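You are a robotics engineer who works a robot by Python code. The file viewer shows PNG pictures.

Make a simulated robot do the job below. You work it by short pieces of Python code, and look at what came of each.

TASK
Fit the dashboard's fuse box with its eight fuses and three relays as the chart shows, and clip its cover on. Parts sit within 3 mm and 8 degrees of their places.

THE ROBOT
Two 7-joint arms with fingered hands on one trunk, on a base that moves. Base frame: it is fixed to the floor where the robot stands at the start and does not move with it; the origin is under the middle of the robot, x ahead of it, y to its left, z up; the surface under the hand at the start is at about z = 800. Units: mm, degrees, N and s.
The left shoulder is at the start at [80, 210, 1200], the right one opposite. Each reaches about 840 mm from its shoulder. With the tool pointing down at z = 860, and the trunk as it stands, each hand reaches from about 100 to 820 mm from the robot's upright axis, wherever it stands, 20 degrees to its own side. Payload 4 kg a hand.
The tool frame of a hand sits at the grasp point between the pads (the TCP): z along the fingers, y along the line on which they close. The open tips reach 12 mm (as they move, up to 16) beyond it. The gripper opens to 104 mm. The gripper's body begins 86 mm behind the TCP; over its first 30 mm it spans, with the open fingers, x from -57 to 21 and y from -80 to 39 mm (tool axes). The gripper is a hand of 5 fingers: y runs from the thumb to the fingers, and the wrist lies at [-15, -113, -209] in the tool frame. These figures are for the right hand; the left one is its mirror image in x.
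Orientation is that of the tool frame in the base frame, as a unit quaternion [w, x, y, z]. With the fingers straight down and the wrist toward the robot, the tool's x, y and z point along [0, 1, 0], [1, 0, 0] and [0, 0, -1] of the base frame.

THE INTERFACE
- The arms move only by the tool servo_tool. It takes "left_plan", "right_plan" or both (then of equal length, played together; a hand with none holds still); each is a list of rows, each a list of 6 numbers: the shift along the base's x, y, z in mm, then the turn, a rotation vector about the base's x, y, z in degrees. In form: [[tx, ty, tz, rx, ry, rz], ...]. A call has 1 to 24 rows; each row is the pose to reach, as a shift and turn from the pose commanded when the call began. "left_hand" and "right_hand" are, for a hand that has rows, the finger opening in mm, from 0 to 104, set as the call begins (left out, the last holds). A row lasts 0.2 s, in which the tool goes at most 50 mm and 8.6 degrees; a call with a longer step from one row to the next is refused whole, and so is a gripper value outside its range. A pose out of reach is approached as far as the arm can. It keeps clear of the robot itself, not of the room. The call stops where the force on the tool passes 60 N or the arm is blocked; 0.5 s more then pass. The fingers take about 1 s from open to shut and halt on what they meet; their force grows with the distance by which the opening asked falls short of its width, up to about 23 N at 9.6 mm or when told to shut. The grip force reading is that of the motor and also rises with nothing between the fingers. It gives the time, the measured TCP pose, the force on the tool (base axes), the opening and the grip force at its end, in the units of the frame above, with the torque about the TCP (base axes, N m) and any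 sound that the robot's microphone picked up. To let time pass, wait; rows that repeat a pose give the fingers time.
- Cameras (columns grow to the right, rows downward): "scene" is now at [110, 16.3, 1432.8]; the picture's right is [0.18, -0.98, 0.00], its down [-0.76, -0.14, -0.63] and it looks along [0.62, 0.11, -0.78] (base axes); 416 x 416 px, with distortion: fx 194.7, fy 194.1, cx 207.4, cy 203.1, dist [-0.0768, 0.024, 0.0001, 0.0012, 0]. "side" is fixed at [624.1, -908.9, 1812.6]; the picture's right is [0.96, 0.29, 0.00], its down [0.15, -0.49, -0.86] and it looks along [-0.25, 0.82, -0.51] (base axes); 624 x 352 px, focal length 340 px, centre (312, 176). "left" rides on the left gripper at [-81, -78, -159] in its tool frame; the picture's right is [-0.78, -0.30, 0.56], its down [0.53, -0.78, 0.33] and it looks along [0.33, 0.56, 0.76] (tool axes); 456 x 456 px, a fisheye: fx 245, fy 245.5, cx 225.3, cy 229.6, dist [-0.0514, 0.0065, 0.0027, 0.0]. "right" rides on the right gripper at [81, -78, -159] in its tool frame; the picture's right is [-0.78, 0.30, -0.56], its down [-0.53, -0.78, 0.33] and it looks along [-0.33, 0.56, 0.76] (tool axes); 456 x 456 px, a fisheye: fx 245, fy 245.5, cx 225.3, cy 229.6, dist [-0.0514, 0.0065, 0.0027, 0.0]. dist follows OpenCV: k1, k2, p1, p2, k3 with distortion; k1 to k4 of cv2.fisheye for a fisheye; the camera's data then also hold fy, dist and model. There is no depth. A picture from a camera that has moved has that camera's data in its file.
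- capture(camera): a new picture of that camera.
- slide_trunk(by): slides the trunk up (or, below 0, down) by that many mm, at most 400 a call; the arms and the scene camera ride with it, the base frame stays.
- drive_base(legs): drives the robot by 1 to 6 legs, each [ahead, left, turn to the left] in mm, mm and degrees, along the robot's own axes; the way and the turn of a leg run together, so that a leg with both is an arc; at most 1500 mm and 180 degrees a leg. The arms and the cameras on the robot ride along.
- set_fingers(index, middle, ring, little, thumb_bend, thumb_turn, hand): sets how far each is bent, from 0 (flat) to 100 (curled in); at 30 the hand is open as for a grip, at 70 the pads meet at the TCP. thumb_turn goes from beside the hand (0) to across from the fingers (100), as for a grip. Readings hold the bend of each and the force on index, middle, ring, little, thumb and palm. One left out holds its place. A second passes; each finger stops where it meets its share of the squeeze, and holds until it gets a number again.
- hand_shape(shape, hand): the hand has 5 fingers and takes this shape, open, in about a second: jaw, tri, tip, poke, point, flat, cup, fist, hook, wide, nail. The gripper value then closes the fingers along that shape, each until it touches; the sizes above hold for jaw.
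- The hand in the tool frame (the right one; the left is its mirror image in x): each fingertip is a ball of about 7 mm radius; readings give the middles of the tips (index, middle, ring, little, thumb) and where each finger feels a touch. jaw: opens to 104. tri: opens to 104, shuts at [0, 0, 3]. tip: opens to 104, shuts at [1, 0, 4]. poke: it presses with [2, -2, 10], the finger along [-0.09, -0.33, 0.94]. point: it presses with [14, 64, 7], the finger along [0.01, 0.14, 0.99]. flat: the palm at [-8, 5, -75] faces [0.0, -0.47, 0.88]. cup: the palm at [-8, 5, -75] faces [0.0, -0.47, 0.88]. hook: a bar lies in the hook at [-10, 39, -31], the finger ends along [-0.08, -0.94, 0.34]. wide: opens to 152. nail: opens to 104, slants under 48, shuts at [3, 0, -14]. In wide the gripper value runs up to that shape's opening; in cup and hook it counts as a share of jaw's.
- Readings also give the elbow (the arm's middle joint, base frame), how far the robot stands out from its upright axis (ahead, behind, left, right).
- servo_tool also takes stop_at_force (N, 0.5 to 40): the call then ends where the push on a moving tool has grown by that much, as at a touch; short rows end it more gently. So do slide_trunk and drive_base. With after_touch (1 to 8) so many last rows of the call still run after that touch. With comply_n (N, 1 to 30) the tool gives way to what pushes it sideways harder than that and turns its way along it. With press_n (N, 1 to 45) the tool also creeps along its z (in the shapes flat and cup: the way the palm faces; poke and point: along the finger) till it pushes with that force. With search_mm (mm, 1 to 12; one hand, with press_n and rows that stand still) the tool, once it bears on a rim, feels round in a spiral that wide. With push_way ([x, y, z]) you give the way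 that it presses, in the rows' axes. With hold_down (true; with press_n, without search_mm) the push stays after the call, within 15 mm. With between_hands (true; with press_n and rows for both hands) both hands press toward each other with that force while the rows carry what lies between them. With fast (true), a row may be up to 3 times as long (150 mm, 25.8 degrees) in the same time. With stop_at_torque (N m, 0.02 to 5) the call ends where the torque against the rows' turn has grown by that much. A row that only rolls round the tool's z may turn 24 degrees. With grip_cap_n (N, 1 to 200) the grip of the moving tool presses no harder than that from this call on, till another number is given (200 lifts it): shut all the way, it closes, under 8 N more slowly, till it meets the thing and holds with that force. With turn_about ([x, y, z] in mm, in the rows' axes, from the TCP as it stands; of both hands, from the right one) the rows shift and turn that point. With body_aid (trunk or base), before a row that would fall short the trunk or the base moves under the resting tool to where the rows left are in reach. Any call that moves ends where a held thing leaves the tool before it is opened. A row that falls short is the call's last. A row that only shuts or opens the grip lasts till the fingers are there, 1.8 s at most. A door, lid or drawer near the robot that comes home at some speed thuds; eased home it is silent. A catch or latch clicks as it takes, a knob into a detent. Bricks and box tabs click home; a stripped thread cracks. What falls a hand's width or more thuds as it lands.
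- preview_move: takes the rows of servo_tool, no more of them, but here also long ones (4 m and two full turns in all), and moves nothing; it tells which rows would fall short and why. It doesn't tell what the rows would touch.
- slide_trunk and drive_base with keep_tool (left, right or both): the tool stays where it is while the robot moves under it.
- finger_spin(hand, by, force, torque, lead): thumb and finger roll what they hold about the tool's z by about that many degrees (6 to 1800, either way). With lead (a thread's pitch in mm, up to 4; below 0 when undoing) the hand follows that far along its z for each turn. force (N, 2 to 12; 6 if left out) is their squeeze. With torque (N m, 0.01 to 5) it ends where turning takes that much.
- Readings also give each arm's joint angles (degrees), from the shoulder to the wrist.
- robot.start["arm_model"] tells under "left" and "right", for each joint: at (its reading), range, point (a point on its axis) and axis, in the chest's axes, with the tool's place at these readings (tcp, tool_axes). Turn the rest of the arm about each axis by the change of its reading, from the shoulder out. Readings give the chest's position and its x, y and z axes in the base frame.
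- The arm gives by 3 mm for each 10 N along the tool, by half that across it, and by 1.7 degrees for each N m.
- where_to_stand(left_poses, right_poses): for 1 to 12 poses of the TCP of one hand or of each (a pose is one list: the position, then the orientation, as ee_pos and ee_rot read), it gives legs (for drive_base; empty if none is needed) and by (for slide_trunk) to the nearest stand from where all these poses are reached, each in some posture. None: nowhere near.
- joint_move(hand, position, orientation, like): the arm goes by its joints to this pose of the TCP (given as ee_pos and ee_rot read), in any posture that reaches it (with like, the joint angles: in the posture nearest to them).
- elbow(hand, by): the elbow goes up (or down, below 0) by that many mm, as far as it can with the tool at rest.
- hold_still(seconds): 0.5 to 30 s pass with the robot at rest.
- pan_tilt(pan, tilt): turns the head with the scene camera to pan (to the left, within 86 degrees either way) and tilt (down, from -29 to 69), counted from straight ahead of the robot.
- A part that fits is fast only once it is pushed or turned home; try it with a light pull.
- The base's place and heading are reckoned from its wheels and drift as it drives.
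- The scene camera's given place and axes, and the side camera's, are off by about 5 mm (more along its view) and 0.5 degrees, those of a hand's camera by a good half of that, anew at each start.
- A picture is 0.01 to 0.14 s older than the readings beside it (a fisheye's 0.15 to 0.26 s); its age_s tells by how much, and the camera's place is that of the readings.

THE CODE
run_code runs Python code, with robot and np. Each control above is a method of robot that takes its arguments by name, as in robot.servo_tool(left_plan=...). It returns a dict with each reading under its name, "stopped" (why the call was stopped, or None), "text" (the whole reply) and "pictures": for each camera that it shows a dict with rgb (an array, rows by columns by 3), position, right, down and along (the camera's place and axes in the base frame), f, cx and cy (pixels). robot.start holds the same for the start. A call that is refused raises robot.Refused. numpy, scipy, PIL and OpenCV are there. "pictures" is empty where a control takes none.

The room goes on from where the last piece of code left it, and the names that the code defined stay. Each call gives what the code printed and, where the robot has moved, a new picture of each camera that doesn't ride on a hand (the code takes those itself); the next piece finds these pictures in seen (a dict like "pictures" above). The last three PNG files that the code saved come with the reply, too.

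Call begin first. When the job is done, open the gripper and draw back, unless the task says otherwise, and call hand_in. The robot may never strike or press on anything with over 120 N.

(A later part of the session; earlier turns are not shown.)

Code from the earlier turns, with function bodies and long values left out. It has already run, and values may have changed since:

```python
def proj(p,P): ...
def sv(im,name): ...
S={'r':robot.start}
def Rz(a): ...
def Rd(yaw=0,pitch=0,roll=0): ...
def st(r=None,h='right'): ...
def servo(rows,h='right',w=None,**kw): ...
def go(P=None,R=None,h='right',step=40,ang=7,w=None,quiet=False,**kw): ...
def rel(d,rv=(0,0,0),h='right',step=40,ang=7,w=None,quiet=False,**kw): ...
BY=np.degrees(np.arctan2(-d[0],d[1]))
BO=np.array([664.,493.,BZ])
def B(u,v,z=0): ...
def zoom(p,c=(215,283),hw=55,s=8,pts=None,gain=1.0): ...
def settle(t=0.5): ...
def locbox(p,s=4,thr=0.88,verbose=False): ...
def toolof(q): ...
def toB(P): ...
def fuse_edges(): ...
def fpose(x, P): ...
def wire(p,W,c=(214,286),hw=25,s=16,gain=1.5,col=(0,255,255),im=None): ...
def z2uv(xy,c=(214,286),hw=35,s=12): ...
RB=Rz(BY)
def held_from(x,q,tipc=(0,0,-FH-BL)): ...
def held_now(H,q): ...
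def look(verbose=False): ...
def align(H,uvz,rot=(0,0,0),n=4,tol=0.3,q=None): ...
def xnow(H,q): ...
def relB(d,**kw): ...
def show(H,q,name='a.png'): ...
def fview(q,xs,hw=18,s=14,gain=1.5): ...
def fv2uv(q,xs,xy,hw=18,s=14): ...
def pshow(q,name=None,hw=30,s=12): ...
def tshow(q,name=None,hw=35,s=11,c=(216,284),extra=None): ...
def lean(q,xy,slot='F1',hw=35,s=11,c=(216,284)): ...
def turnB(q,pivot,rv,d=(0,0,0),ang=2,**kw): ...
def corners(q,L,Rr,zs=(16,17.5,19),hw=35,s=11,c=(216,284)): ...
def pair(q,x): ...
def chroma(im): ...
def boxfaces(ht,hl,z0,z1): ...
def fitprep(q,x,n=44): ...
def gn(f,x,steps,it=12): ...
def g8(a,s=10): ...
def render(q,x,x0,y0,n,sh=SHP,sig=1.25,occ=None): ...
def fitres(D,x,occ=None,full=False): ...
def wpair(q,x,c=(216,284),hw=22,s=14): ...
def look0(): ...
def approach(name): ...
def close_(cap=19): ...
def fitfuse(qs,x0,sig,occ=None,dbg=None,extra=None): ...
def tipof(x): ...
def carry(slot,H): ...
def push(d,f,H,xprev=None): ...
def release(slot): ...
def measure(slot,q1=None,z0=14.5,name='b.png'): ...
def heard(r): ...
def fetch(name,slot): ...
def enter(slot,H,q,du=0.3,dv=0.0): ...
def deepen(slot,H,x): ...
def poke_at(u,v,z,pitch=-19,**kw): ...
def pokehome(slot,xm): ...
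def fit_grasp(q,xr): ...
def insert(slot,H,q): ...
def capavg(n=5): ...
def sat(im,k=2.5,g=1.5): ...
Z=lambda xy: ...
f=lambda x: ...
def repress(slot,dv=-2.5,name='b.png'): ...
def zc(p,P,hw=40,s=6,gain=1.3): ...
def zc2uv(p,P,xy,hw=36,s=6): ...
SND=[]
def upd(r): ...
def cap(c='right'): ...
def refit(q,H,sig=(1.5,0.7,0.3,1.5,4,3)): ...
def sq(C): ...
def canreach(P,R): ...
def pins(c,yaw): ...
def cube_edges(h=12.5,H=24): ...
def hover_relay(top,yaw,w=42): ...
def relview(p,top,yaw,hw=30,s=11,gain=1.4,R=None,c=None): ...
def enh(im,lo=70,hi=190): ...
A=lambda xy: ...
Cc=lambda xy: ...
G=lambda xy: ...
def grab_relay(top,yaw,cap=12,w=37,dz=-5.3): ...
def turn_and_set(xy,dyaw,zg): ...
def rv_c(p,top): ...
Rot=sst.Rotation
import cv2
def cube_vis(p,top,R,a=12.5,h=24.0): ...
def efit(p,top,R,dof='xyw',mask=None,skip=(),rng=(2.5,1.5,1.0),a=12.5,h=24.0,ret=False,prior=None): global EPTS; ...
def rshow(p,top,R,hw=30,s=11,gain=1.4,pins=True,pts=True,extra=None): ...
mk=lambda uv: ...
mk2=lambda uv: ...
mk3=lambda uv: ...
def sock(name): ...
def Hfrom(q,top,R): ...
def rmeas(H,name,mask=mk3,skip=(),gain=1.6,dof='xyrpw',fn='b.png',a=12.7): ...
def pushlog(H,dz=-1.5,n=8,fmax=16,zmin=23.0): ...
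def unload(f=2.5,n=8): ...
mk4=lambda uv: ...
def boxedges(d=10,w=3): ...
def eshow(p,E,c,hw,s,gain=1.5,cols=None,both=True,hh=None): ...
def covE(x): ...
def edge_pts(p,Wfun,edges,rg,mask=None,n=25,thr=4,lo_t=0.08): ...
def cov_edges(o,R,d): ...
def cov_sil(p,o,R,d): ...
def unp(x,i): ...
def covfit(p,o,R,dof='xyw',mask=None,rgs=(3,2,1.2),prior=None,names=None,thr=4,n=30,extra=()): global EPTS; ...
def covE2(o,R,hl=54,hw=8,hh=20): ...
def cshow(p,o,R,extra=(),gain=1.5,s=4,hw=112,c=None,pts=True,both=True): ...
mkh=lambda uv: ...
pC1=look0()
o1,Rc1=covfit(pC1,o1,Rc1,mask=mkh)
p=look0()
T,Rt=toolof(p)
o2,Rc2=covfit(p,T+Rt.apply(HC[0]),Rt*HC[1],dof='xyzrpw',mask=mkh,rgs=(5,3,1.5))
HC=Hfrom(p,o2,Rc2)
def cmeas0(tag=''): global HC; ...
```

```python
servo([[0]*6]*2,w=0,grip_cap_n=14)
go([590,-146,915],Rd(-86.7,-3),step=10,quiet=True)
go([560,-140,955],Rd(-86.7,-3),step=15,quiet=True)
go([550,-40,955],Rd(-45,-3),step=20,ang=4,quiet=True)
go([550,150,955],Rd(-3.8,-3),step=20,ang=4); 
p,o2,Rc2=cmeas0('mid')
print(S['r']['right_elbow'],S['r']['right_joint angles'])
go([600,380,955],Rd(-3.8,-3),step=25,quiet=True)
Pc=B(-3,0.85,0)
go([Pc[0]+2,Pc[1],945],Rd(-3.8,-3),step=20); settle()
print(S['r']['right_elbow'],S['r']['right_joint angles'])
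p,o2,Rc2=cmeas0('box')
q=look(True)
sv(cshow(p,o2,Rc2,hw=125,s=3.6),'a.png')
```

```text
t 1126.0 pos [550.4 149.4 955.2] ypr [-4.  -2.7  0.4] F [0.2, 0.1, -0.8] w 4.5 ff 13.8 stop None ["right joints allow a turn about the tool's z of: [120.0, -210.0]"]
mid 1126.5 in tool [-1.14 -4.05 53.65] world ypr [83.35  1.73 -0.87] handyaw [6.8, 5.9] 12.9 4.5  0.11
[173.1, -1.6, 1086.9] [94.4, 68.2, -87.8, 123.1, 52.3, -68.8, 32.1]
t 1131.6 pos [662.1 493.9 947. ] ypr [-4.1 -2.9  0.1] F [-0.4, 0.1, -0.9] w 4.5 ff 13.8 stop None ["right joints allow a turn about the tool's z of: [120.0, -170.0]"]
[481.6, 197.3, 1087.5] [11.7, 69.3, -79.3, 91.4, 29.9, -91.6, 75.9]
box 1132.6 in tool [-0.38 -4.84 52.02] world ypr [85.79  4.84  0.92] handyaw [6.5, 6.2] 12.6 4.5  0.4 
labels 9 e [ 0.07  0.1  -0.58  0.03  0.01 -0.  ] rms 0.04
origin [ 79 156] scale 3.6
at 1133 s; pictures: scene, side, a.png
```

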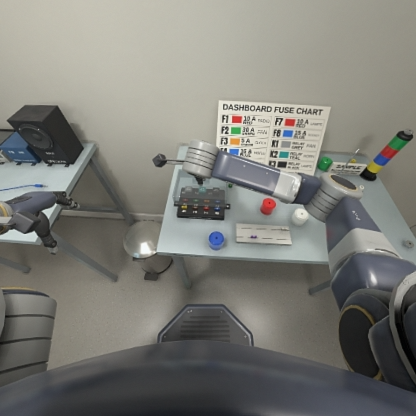

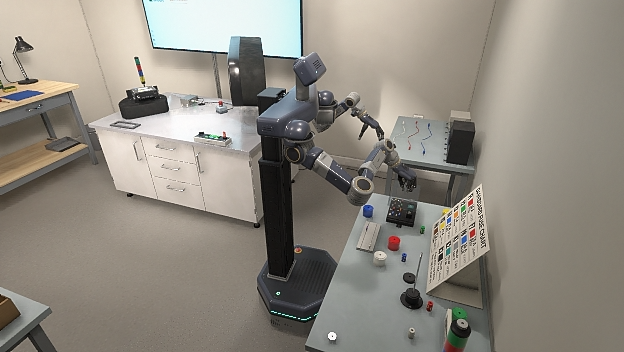

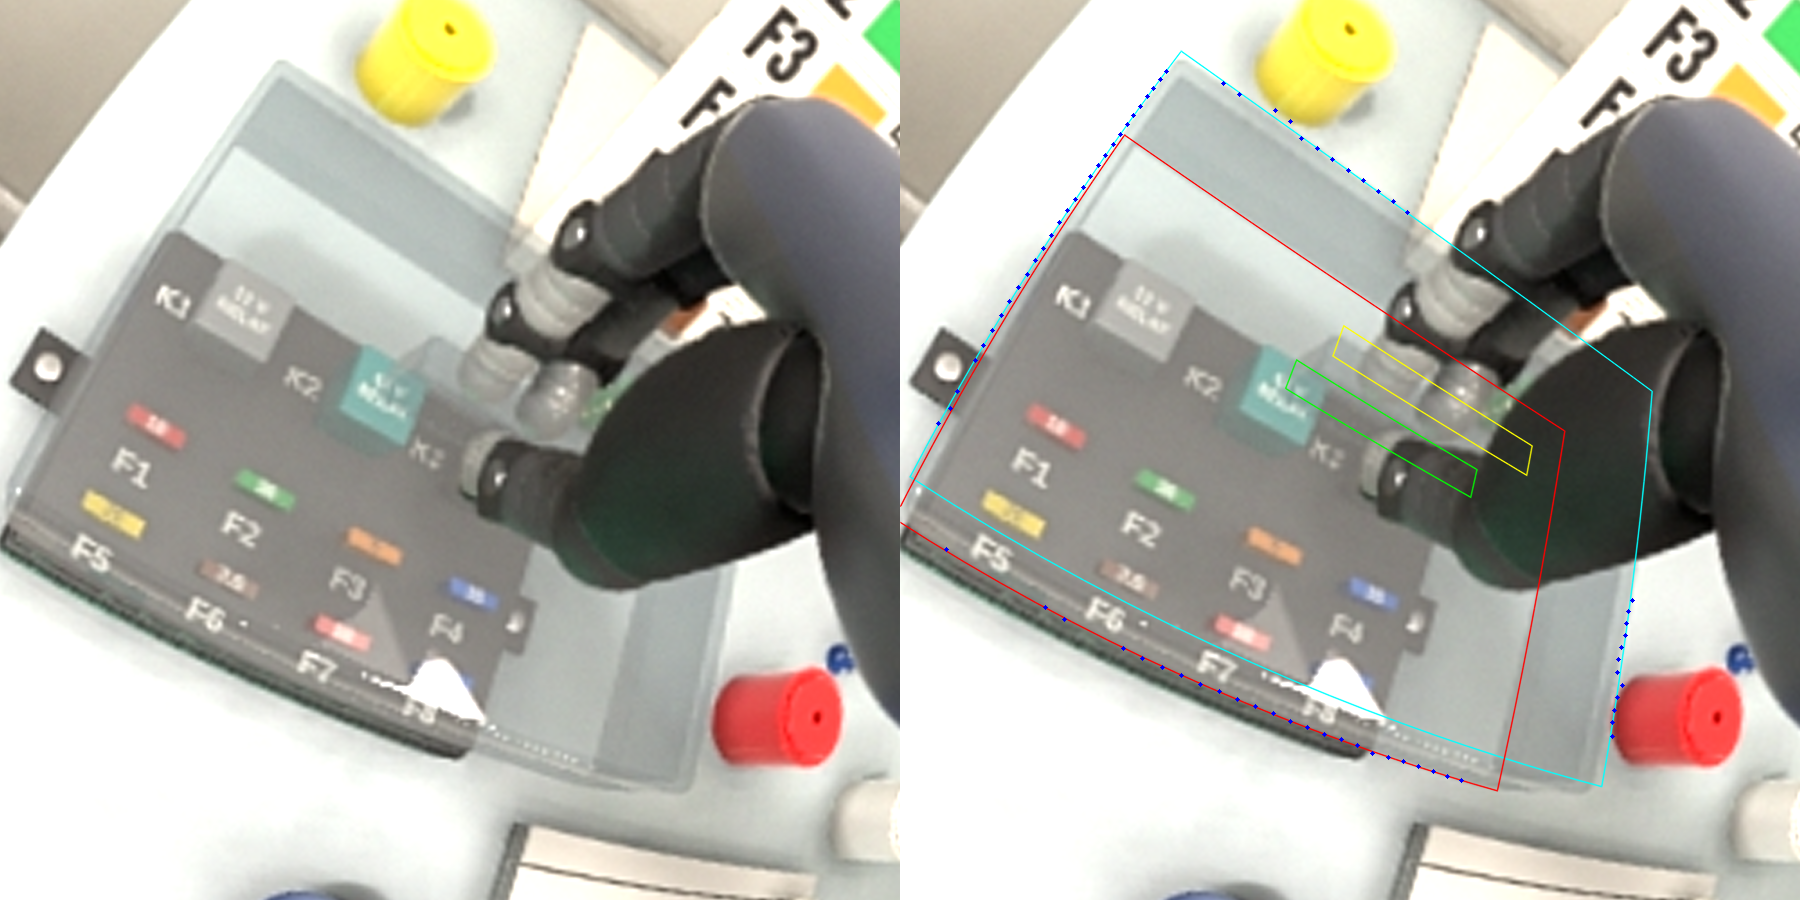

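```python
RCT=RB*Rz(90)
def bgmask(q):
    # mask the hand and anything whose background is the box or a cylinder
    pts=[B(u,v,z) for u in (-66,60) for v in (-86,88) for z in (-31,0)]
    P=[]
    for z in (-31,0):
        C4=[B(-66,-86,z),B(60,-86,z),B(60,88,z),B(-66,88,z)]
        for i in range(4): P+=list(np.linspace(C4[i],C4[(i+1)%4],12))
    hull=cv2.convexHull(proj(q,np.array(P)).astype(np.float32))
    ear=cv2.convexHull(proj(q,np.array([B(u,v,z) for u in (-16,10) for v in (86,110) for z in (-31,-26)])).astype(np.float32))
    img=np.asarray(q['rgb'],float); sat_=img.max(2)-img.min(2)
    col=cv2.dilate((sat_>45).astype(np.uint8),np.ones((7,7),np.uint8))
    def m(uv):
        t=(float(uv[0]),float(uv[1]))
        return mkh(uv) or cv2.pointPolygonTest(hull,t,True)>-2.0 or cv2.pointPolygonTest(ear,t,True)>-2.5 or col[int(round(uv[1])),int(round(uv[0]))]>0
    return m
def cB(o,R): return toB(o)-[-3,0.85,0],(RB.inv()*R*Rz(-90)).as_rotvec(degrees=True)
def cmeas(dof='xyzrpw',prior=(0.1,0.1,1.0,0.5,0.5,0.02),q=None,upd_=True,rgs=(4,2.5,1.3),level=None):
    global HC
    q=q or look(); T,Rt=toolof(q)
    o,R=T+Rt.apply(HC[0]),Rt*HC[1]
    if level is not None:
        R=Rz(R.as_euler('zyx',degrees=True)[0]); o=np.array([o[0],o[1],BO[2]+level])
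    o2,R2=covfit(q,o,R,dof=dof,mask=bgmask(q),rgs=rgs,prior=prior,n=40)
    if upd_: HC=Hfrom(q,o2,R2)
    a,b=cB(o2,R2); print('cover',a.round(2),b.round(2),'in tool',Hfrom(q,o2,R2)[0].round(2),'F',np.round(S['r']['right_mean force'],1))
    return q,o2,R2
T,Rt=toolof(q)
HC=(np.array([-0.6,-3.6,53.7]),Rt.inv()*Rz(86))
q,o2,R2=cmeas(q=q,prior=(0.1,0.1,1.0,0.2,0.2,0.02))
def cmove(q,o,R,uvz,rot=(0,0,0),step=8,**kw):
    T,Rt=toolof(q)
    Rg=RB*Rot.from_rotvec(np.radians(rot))*Rz(90); og=B(-3+uvz[0],0.85+uvz[1],uvz[2])
    dR=Rg*R.inv(); Tg=og+dR.apply(T-o)
    return rel(Tg-T,rv=tuple(dR.as_rotvec(degrees=True)),step=step,ang=2,quiet=True,**kw)
cmove(q,o2,R2,(0,0,35),stop_at_force=5); settle()
q,o2,R2=cmeas()
cmove(q,o2,R2,(0,0,12),step=4,stop_at_force=4); settle()
q,o2,R2=cmeas()
sv(cshow(q,o2,R2,hw=125,s=3.6),'a.png')
```

```text
dx [ 0.46  0.15  0.01 -0.97  1.2  -0.35] sd [0.28 0.07 0.11 0.19 0.34 0.06] rms 0.1 {'t+x': (32, 0.01), 't-x': (11, 0.01), 'b+y': (7, -0.01), 't-y': (13, 0.01)}
cover [-0.59 -0.89 61.36] [-1.05  1.13 -0.55] in tool [-1.34 -4.13 53.64] F [-0.2 -0.1 -1.2]
dx [-0.11  0.36  0.27 -0.51 -0.13 -0.8 ] sd [0.21 0.06 0.11 0.14 0.19 0.06] rms 0.07 {'t+x': (32, -0.01), 't-x': (19, 0.03), 'b+y': (3, 0.02), 't-y': (17, 0.01)}
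cover [ 1.02 -0.49 34.11] [-0.68 -0.07 -0.86] in tool [-1.42 -4.11 53.36] F [-0.2  0.4 -1.4]
dx [ 0.04 -0.02  0.05 -0.    0.04 -0.  ] sd [0.34 0.06 0.16 0.14 0.2  0.05] rms 0.07 {'t+x': (31, -0.02), 't-x': (19, 0.01), 't-y': (17, 0.02)}
cover [-0.39  0.25 11.69] [0.21 0.05 0.21] in tool [-1.44 -4.11 53.31] F [-0. -0. -1.]
origin [ 78 157] scale 3.6
at 1138 s; pictures: scene, side, a.png
```

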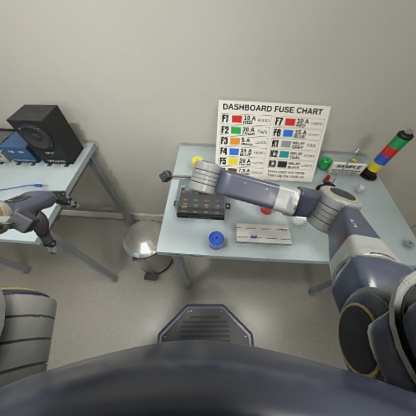

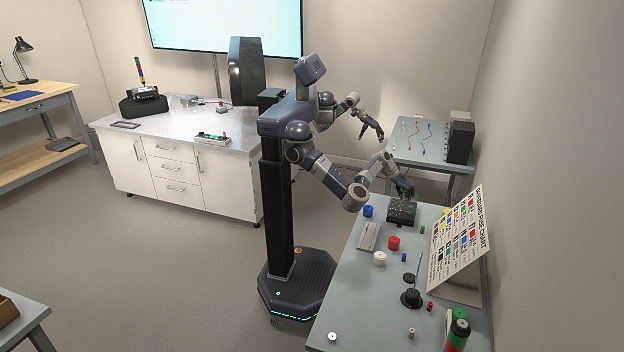

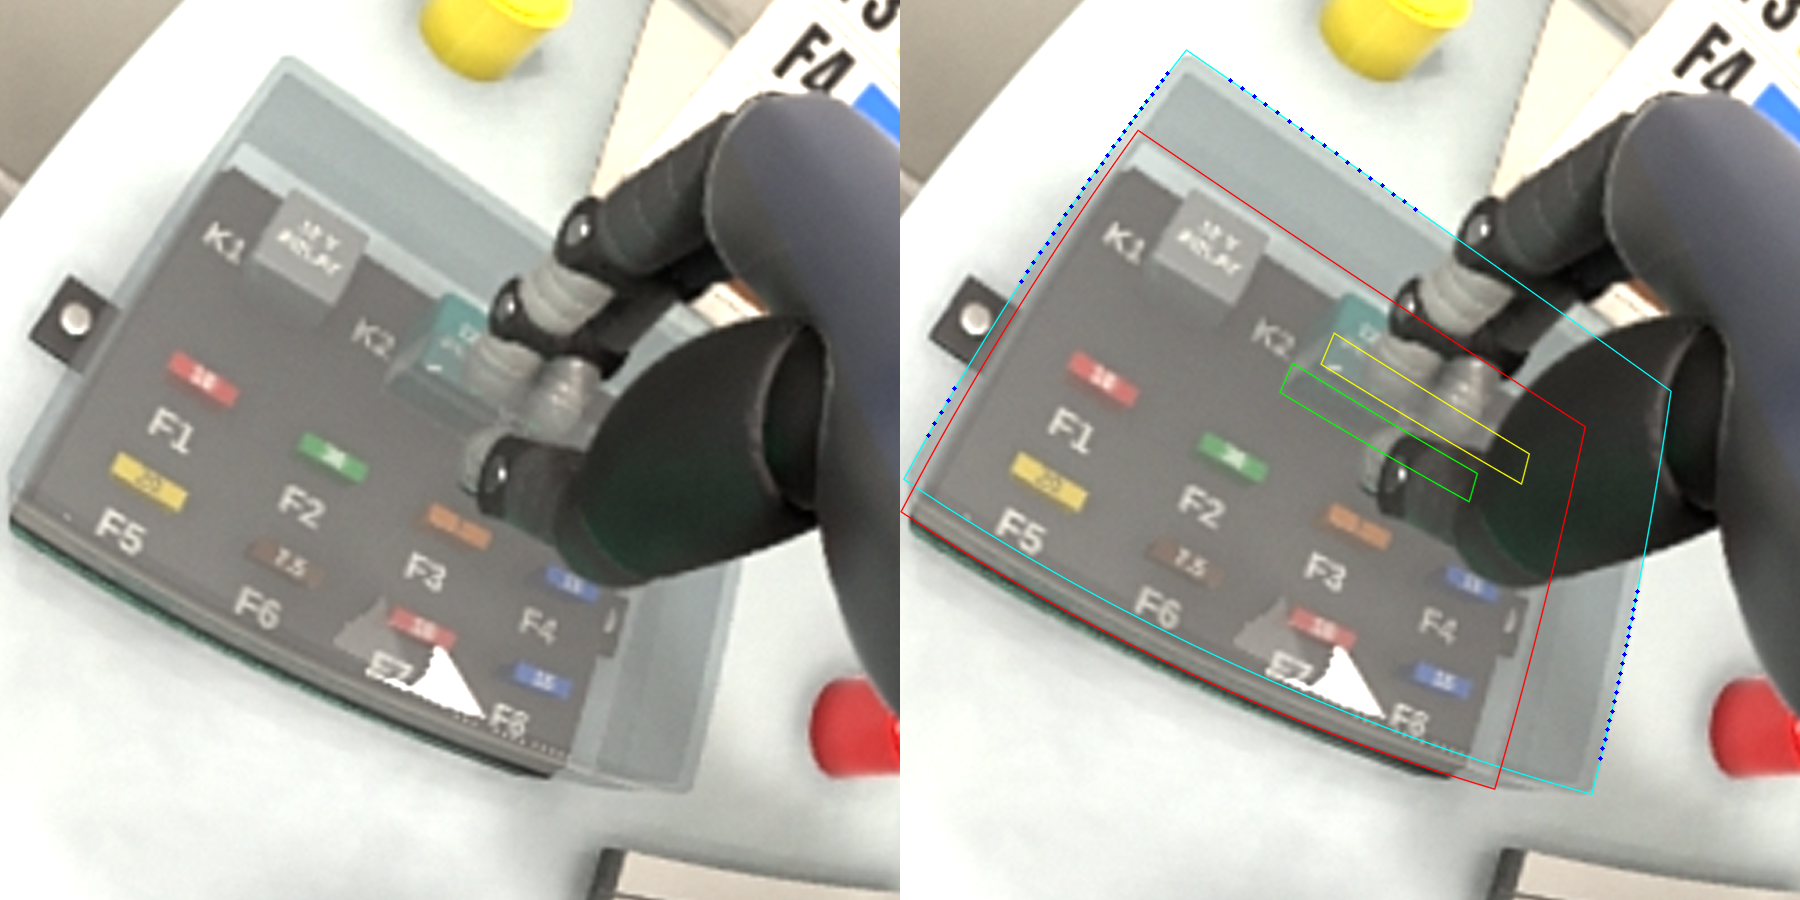

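```python
cmove(q,o2,R2,(0,0.1,3.5),step=2,stop_at_force=3); settle()
for i in range(5):
    q,o2,R2=cmeas()
    a,b=cB(o2,R2)
    if abs(a[0])<0.5 and abs(a[1]-0.1)<0.5 and abs(b[2])<0.35 and np.abs(b[:2]).max()<0.7: break
    cmove(q,o2,R2,(0,0.1,3),step=1)
r=relB([0,0,-13],step=1.0,stop_at_force=3.5)
q,o2,R2=cmeas()
sv(cshow(q,o2,R2,hw=125,s=3.6),'a.png')
```

```text
dx [-0.07 -0.01  0.02 -0.   -0.03 -0.01] sd [0.34 0.06 0.16 0.14 0.2  0.05] rms 0.06 {'t+x': (32, -0.0), 't-x': (19, 0.01), 't-y': (17, 0.0)}
cover [ 0.   -0.27  3.63] [ 0.2  -0.04  0.17] in tool [-1.45 -4.15 53.29] F [-0.1 -0.  -0.9]
t 1143.6 pos [662.7 492.6 877.1] ypr [-2.6 -3.9  2. ] F [-0.2, 1.0, 1.0] w 5.0 ff 13.3 stop None ["right joints allow a turn about the tool's z of: [130.0, -180.0]"]
dx [ 0.13  0.03  0.16 -0.33  0.05 -0.  ] sd [0.38 0.06 0.19 0.16 0.21 0.05] rms 0.08 {'t+x': (31, -0.0), 't-x': (19, -0.01), 't-y': (17, -0.01)}
cover [ 0.68 -0.62 -8.26] [-0.06  0.02  0.21] in tool [-1.69 -4.04 53.13] F [-0.4  0.7  1.5]
origin [ 78 157] scale 3.6
at 1144 s; pictures: scene, side, a.png
```

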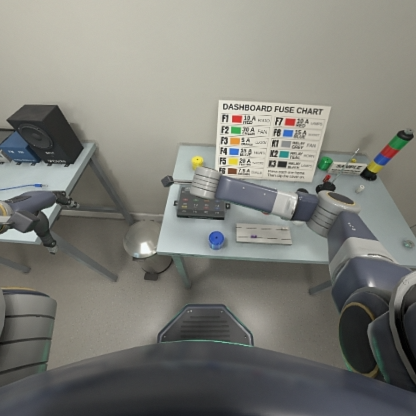

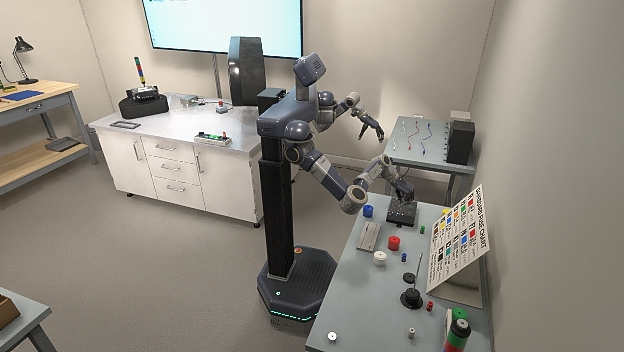

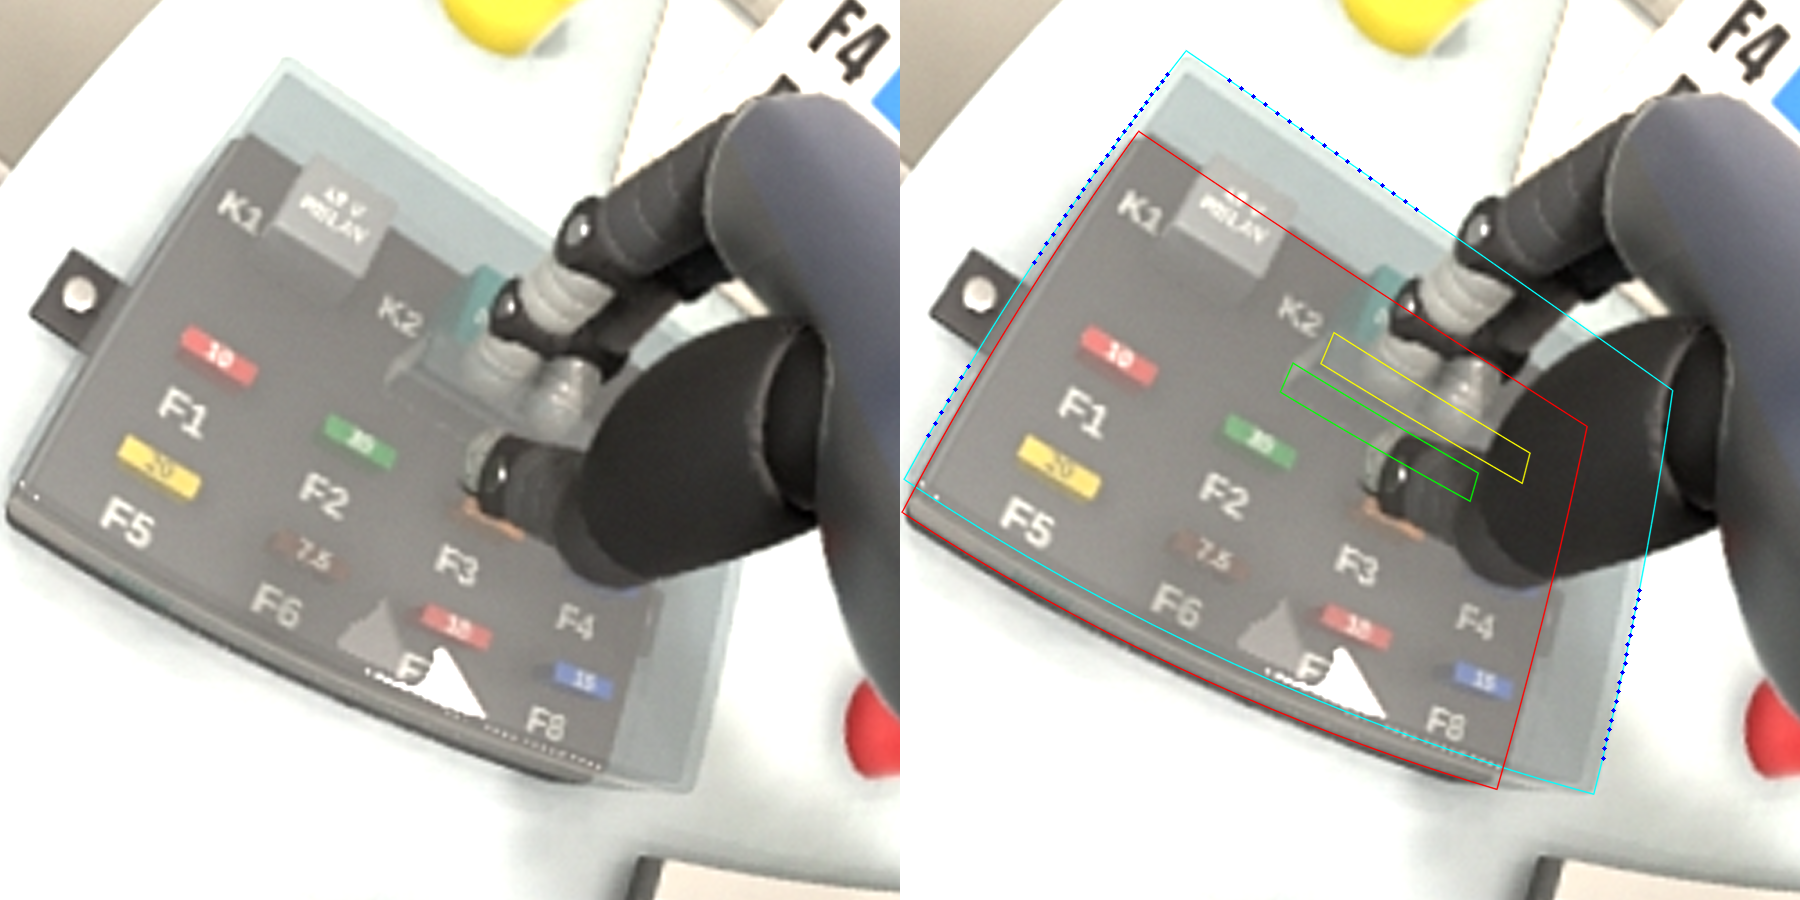

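```python
servo([[0]*6]*2,w=0,grip_cap_n=19)
n0=len(SND)
import io,contextlib
def cpush(n,dz=-2,fmax=20):
    n0=len(SND)
    for i in range(n):
        relB([0,0,dz],step=0.5,quiet=True); settle()
        with contextlib.redirect_stdout(io.StringIO()) as f:
            q,o2,R2=cmeas(prior=(0.1,0.1,0.1,0.3,0.3,0.02))
        print(f.getvalue().splitlines()[-1],S['r']['right_moment'])
        if S['r']['right_mean force'][2]>fmax or len(SND)>n0: break
    return q,o2,R2
q,o2,R2=cpush(10)
print(SND[-2:])
sv(cshow(q,o2,R2,hw=125,s=3.6),'a.png')
```

```text
>>> 1145.5 heard: snap
cover [ 0.56  0.23 -7.79] [ 0.08 -0.09  0.24] in tool [-1.79 -4.16 52.64] F [0.6 2.2 3.8] [0.03, 0.02, -0.04]
[(1026.6, 'heard: snap'), (1145.5, 'heard: snap')]
origin [ 79 157] scale 3.6
at 1147 s; pictures: scene, side, a.png
```

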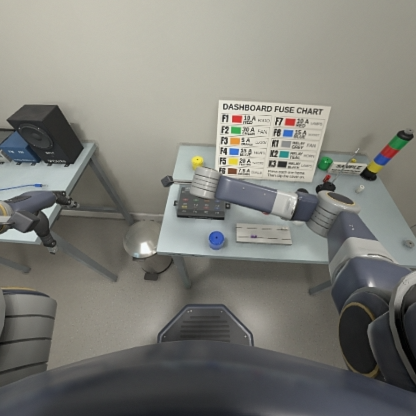

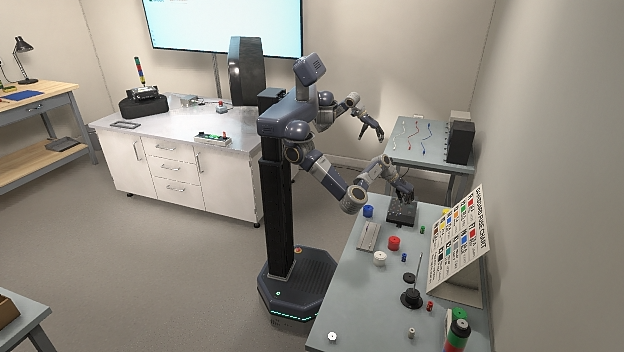

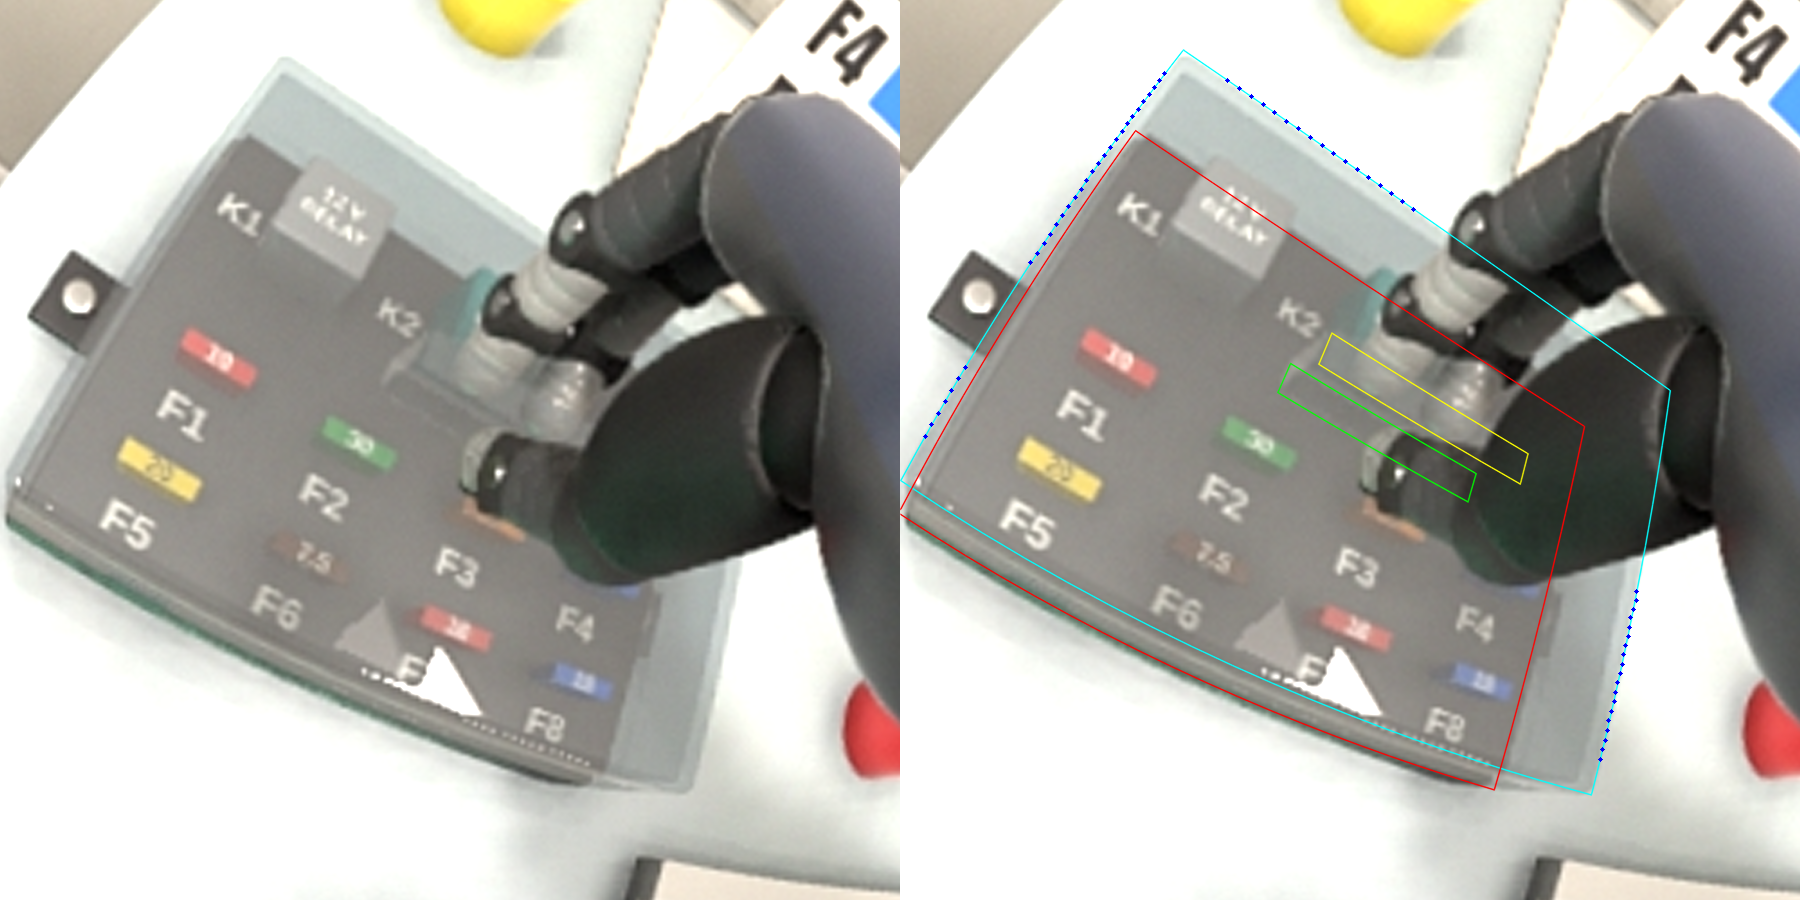

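```python
q,o2,R2=cpush(8,dz=-2.5,fmax=16)
print(SND[-2:])
unload()
for i in range(6):
    relB([0,0,1.2],step=0.4,quiet=True); settle()
    with contextlib.redirect_stdout(io.StringIO()) as f:
        q,o2,R2=cmeas(prior=(0.1,0.1,0.1,0.3,0.3,0.02))
    print('pull',f.getvalue().splitlines()[-1])
    if S['r']['right_mean force'][2]<-3.2 or cB(o2,R2)[0][2]>-6.5: break
print(SND[-2:])
```

```text
cover [ 0.55  0.2  -7.81] [ 0.06 -0.05  0.21] in tool [-0.78 -4.36 52.32] F [ 0.6  0.4 10.5] [-0.01, 0.03, -0.04]
cover [ 0.48  0.21 -7.76] [ 0.08 -0.14  0.21] in tool [-0.87 -4.55 52.07] F [-2.2 -1.4 13.3] [0.02, 0.09, -0.02]
cover [ 0.46  0.2  -7.77] [ 0.08 -0.17  0.21] in tool [-0.78 -4.64 51.69] F [-2.5 -1.2 18. ] [0.01, 0.16, -0.03]
[(1026.6, 'heard: snap'), (1145.5, 'heard: snap')]
F [-2.4 -1.2 11.2]
F [-1.5 -1.   5.9]
F [-1.1 -1.2  4. ]
F [-0.5 -1.4  2.2]
pull cover [ 0.55  0.18 -7.87] [ 0.08 -0.02  0.2 ] in tool [-0.5  -4.37 52.67] F [ 0.2 -0.6 -0.8]
pull cover [ 0.48  0.21 -7.82] [ 0.07 -0.1   0.2 ] in tool [-0.3  -4.27 52.85] F [ 2.4  0.1 -3.1]
pull cover [ 0.5   0.24 -7.76] [ 0.1  -0.07  0.22] in tool [-0.6  -4.5  53.12] F [-0.3 -2.9 -6.2]
[(1026.6, 'heard: snap'), (1145.5, 'heard: snap')]
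at 1163 s; pictures: scene, side
```

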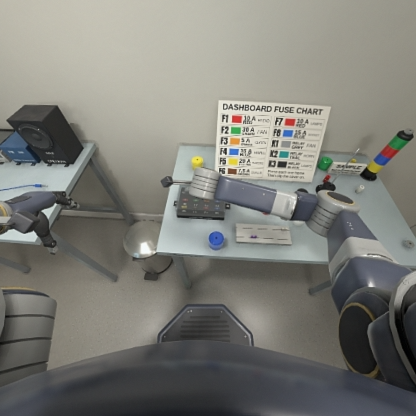

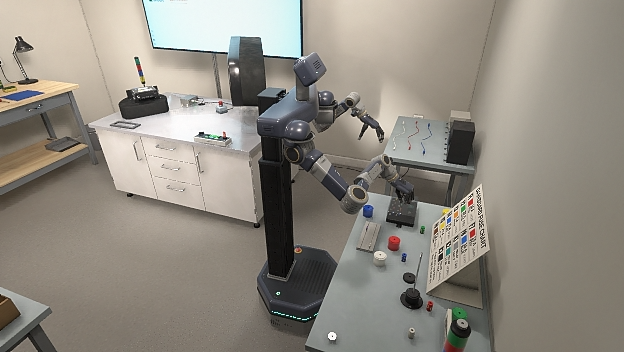

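```python
relB([0,0,-4],step=0.8,quiet=True); settle(); print(S['r']['right_mean force'])
servo([[0]*6]*4,w=34); st()
rel([0,0,40],step=6,quiet=True)
rel([0,0,30],step=15,w=60)
go(B(-110,-110,110),Rd(BY,-3),step=25); settle()
q=look(True)
o2,R2=covfit(q,B(-2.5,1.05,-7.8),RCT,dof='xyzrpw',mask=bgmask(q),prior=(0.1,0.1,0.1,0.3,0.3,0.02),n=40)
print([v.round(2) for v in cB(o2,R2)])
c=np.round(proj(q,np.array([B(-3,0,0)]))[0]).astype(int)
sv(zoom(q,tuple(c),90,8,gain=1.35),'a.png')
sv(zoom(q,(228,228),228,3),'b.png')
print(SND[-3:])
```

```text
[0.28, -0.82, 2.86]
t 1166.7 pos [662.3 494.6 878.2] ypr [-2.7 -4.   2. ] F [0.7, -0.4, 6.4] w 36.2 ff 0.1 stop None ["right joints allow a turn about the tool's z of: [130.0, -180.0]"]
t 1169.4 pos [661.8 493.8 943.8] ypr [-2.6 -4.   1.9] F [-0.2, 0.0, -0.5] w 60.8 ff 0.0 stop None ["right joints allow a turn about the tool's z of: [130.0, -180.0]"]
t 1171.3 pos [547.4 390.6 942. ] ypr [-3.9 -3.1 -0.1] F [0.2, 0.8, 0.1] w 61.4 ff 0.0 stop None ["right joints allow a turn about the tool's z of: [80.0, -250.0]"]
labels 8 e [-0.89 -0.21  0.86 -0.02  0.02  0.05] rms 0.05
dx [ 1.02 -0.85 -0.28  0.37  0.64  0.5 ] sd [0.39 0.09 0.12 0.12 0.21 0.1 ] rms 0.16 {'t+x': (40, -0.0), 't-x': (30, -0.0), 't-y': (40, 0.0)}
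[array([ 0.99, -0.29, -8.08]), array([0.33, 0.67, 0.5 ])]
[(921.3, 'heard: snap'), (1026.6, 'heard: snap'), (1145.5, 'heard: snap')]
at 1172 s; pictures: scene, side, a.png, b.png
```

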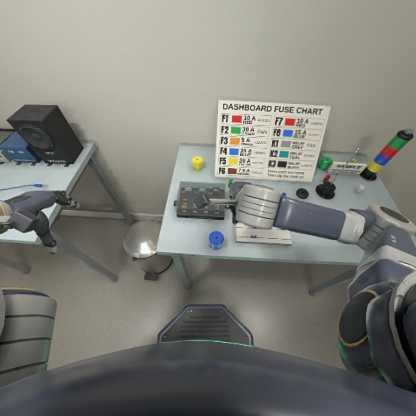

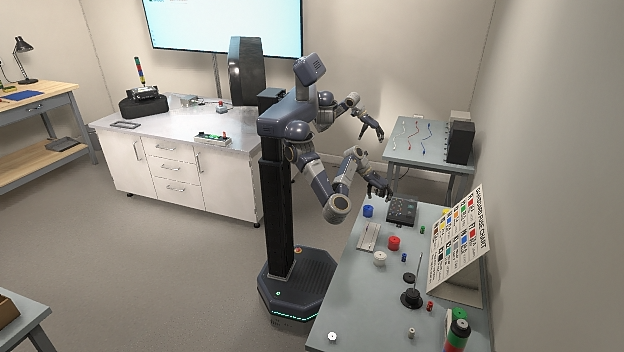

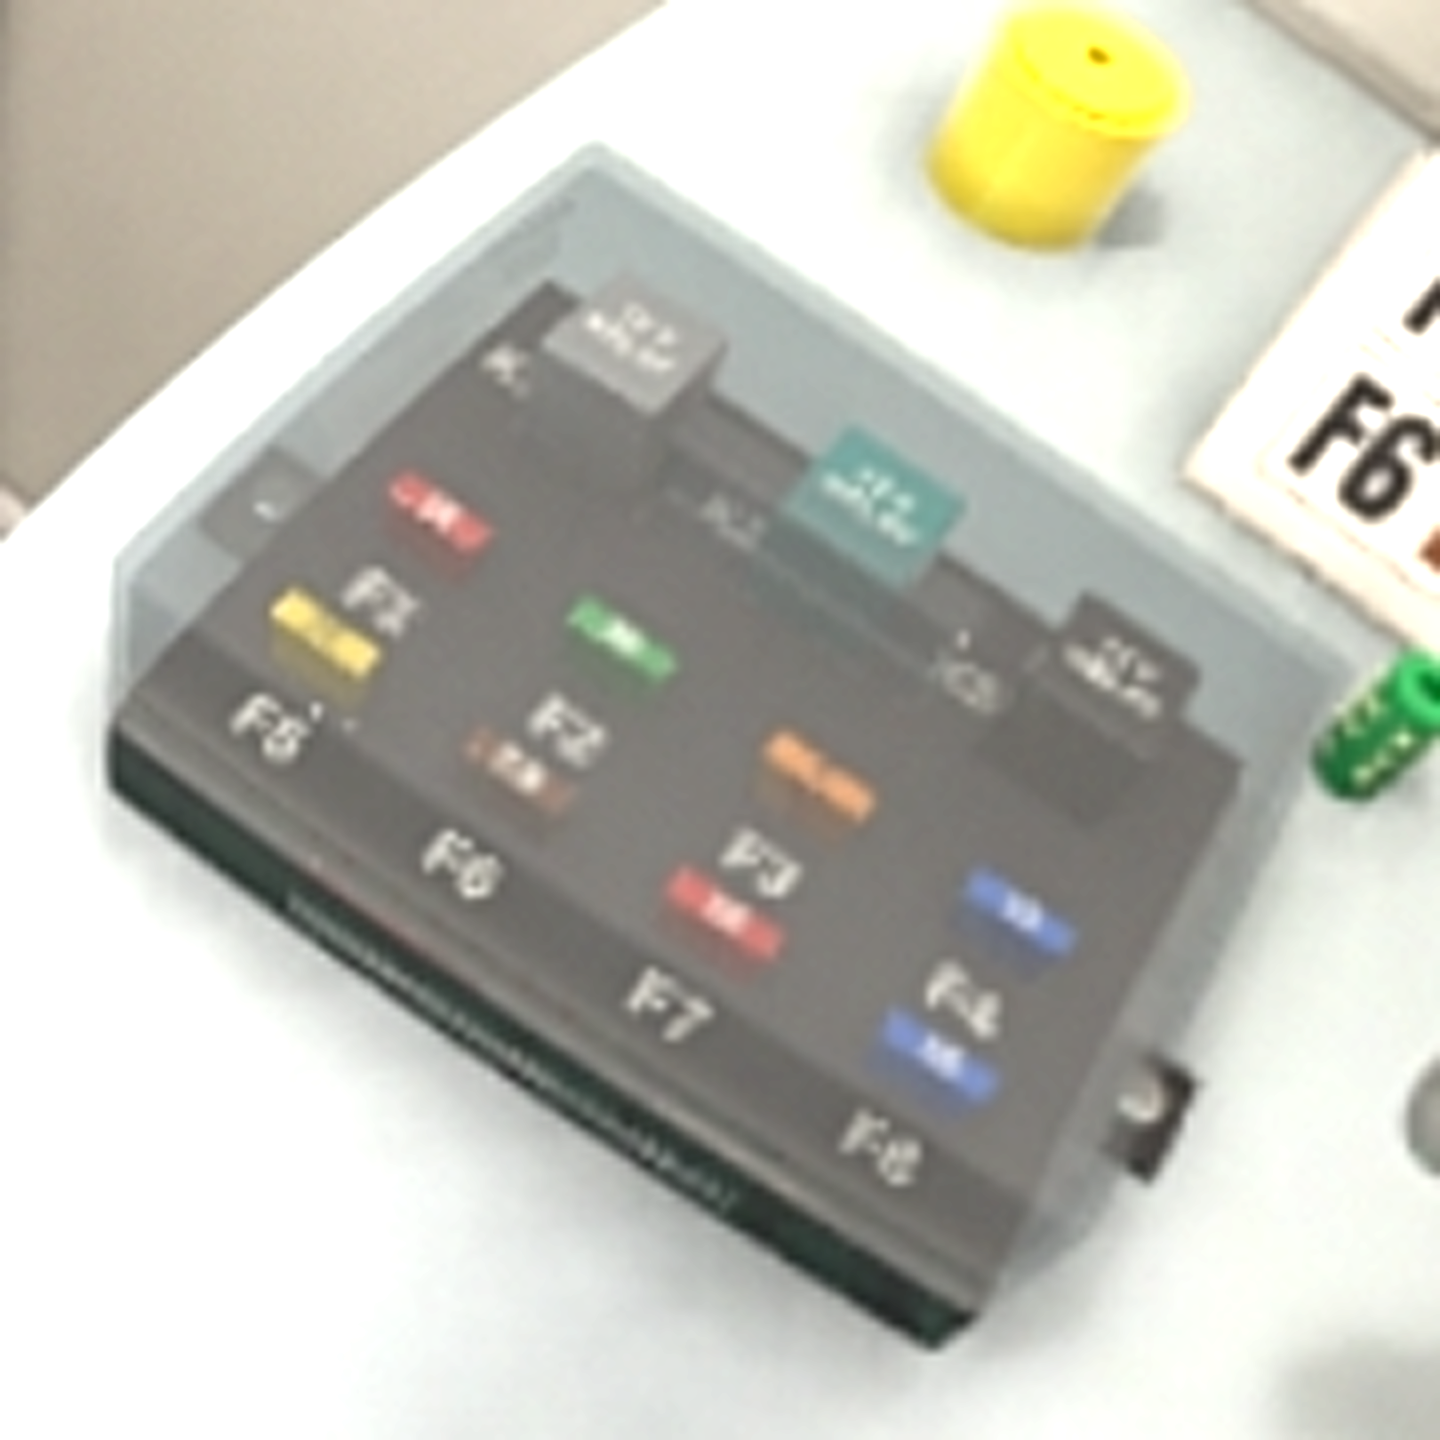

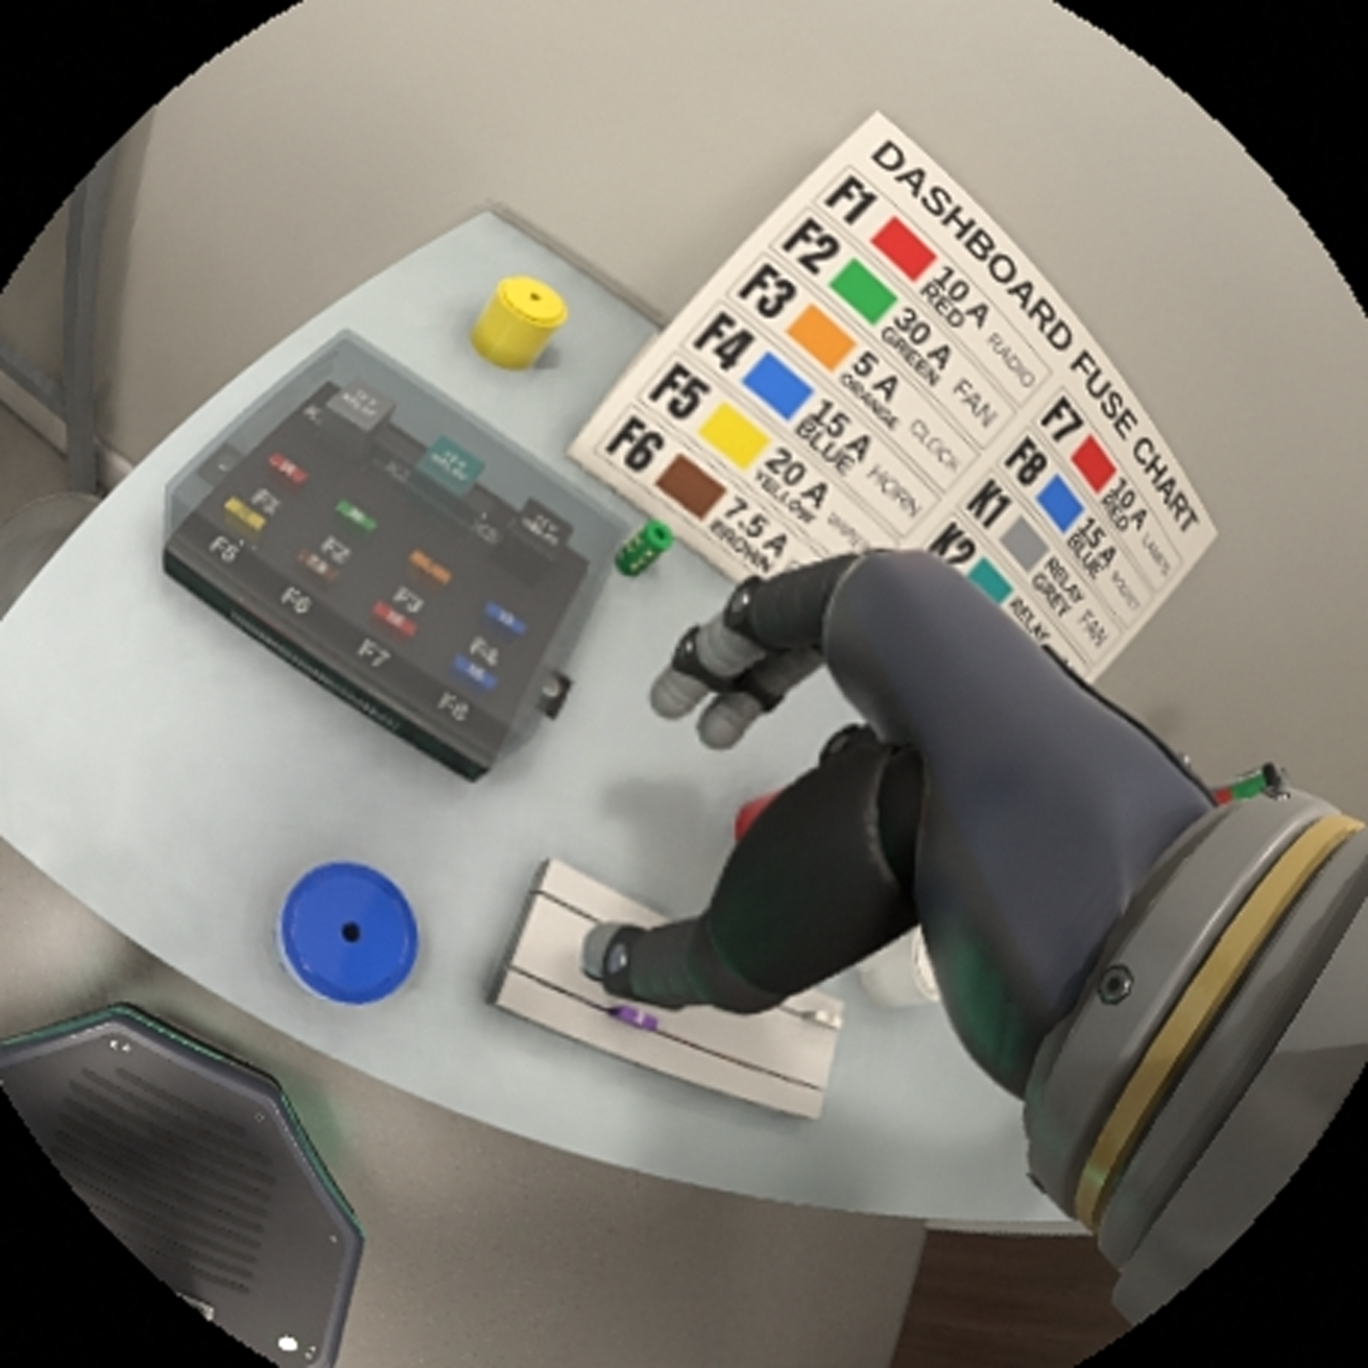

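```python
print(canreach([450,200,1020],Rd(0,-3)))
go([450,200,1020],Rd(0,-3),step=30,w=104)
settle(); st()
p=robot.capture(camera='scene')['pictures']['scene']
im=cv2.resize(np.asarray(p['rgb'])[90:270,150:416],None,fx=6,fy=6,interpolation=cv2.INTER_CUBIC)
sv(im,'a.png'); print(SND[-2:])
```

```text
right hand would fall short: row 1 (row 1: the arm would meet the robot's body; short by 76.0 mm and 2.0 degrees; the last pose is in reach with the trunk moved by -50.0 mm; with body_aid the robot looks for a place from which the rows are in reach)
t 1174.3 pos [483.3 264.4 994.3] ypr [-1.5 -2.7 -0. ] F [0.0, 0.4, 0.4] w 102.8 ff 0.0 stop None ["right hand out of reach, approached as far as the arm can: row 6 (row 6: the arm would meet the robot's body; short by 21.0 mm and 0.0 degrees)", "right joints allow a turn about the tool's z of: [0.0, -250.0]"]
t 1174.8 pos [483.3 264.4 994.2] ypr [-1.5 -2.7 -0. ] F [0.7, 0.0, -0.1] w 102.8 ff 0.1 stop None 
[(1026.6, 'heard: snap'), (1145.5, 'heard: snap')]
at 1175 s; pictures: scene, side, a.png
```

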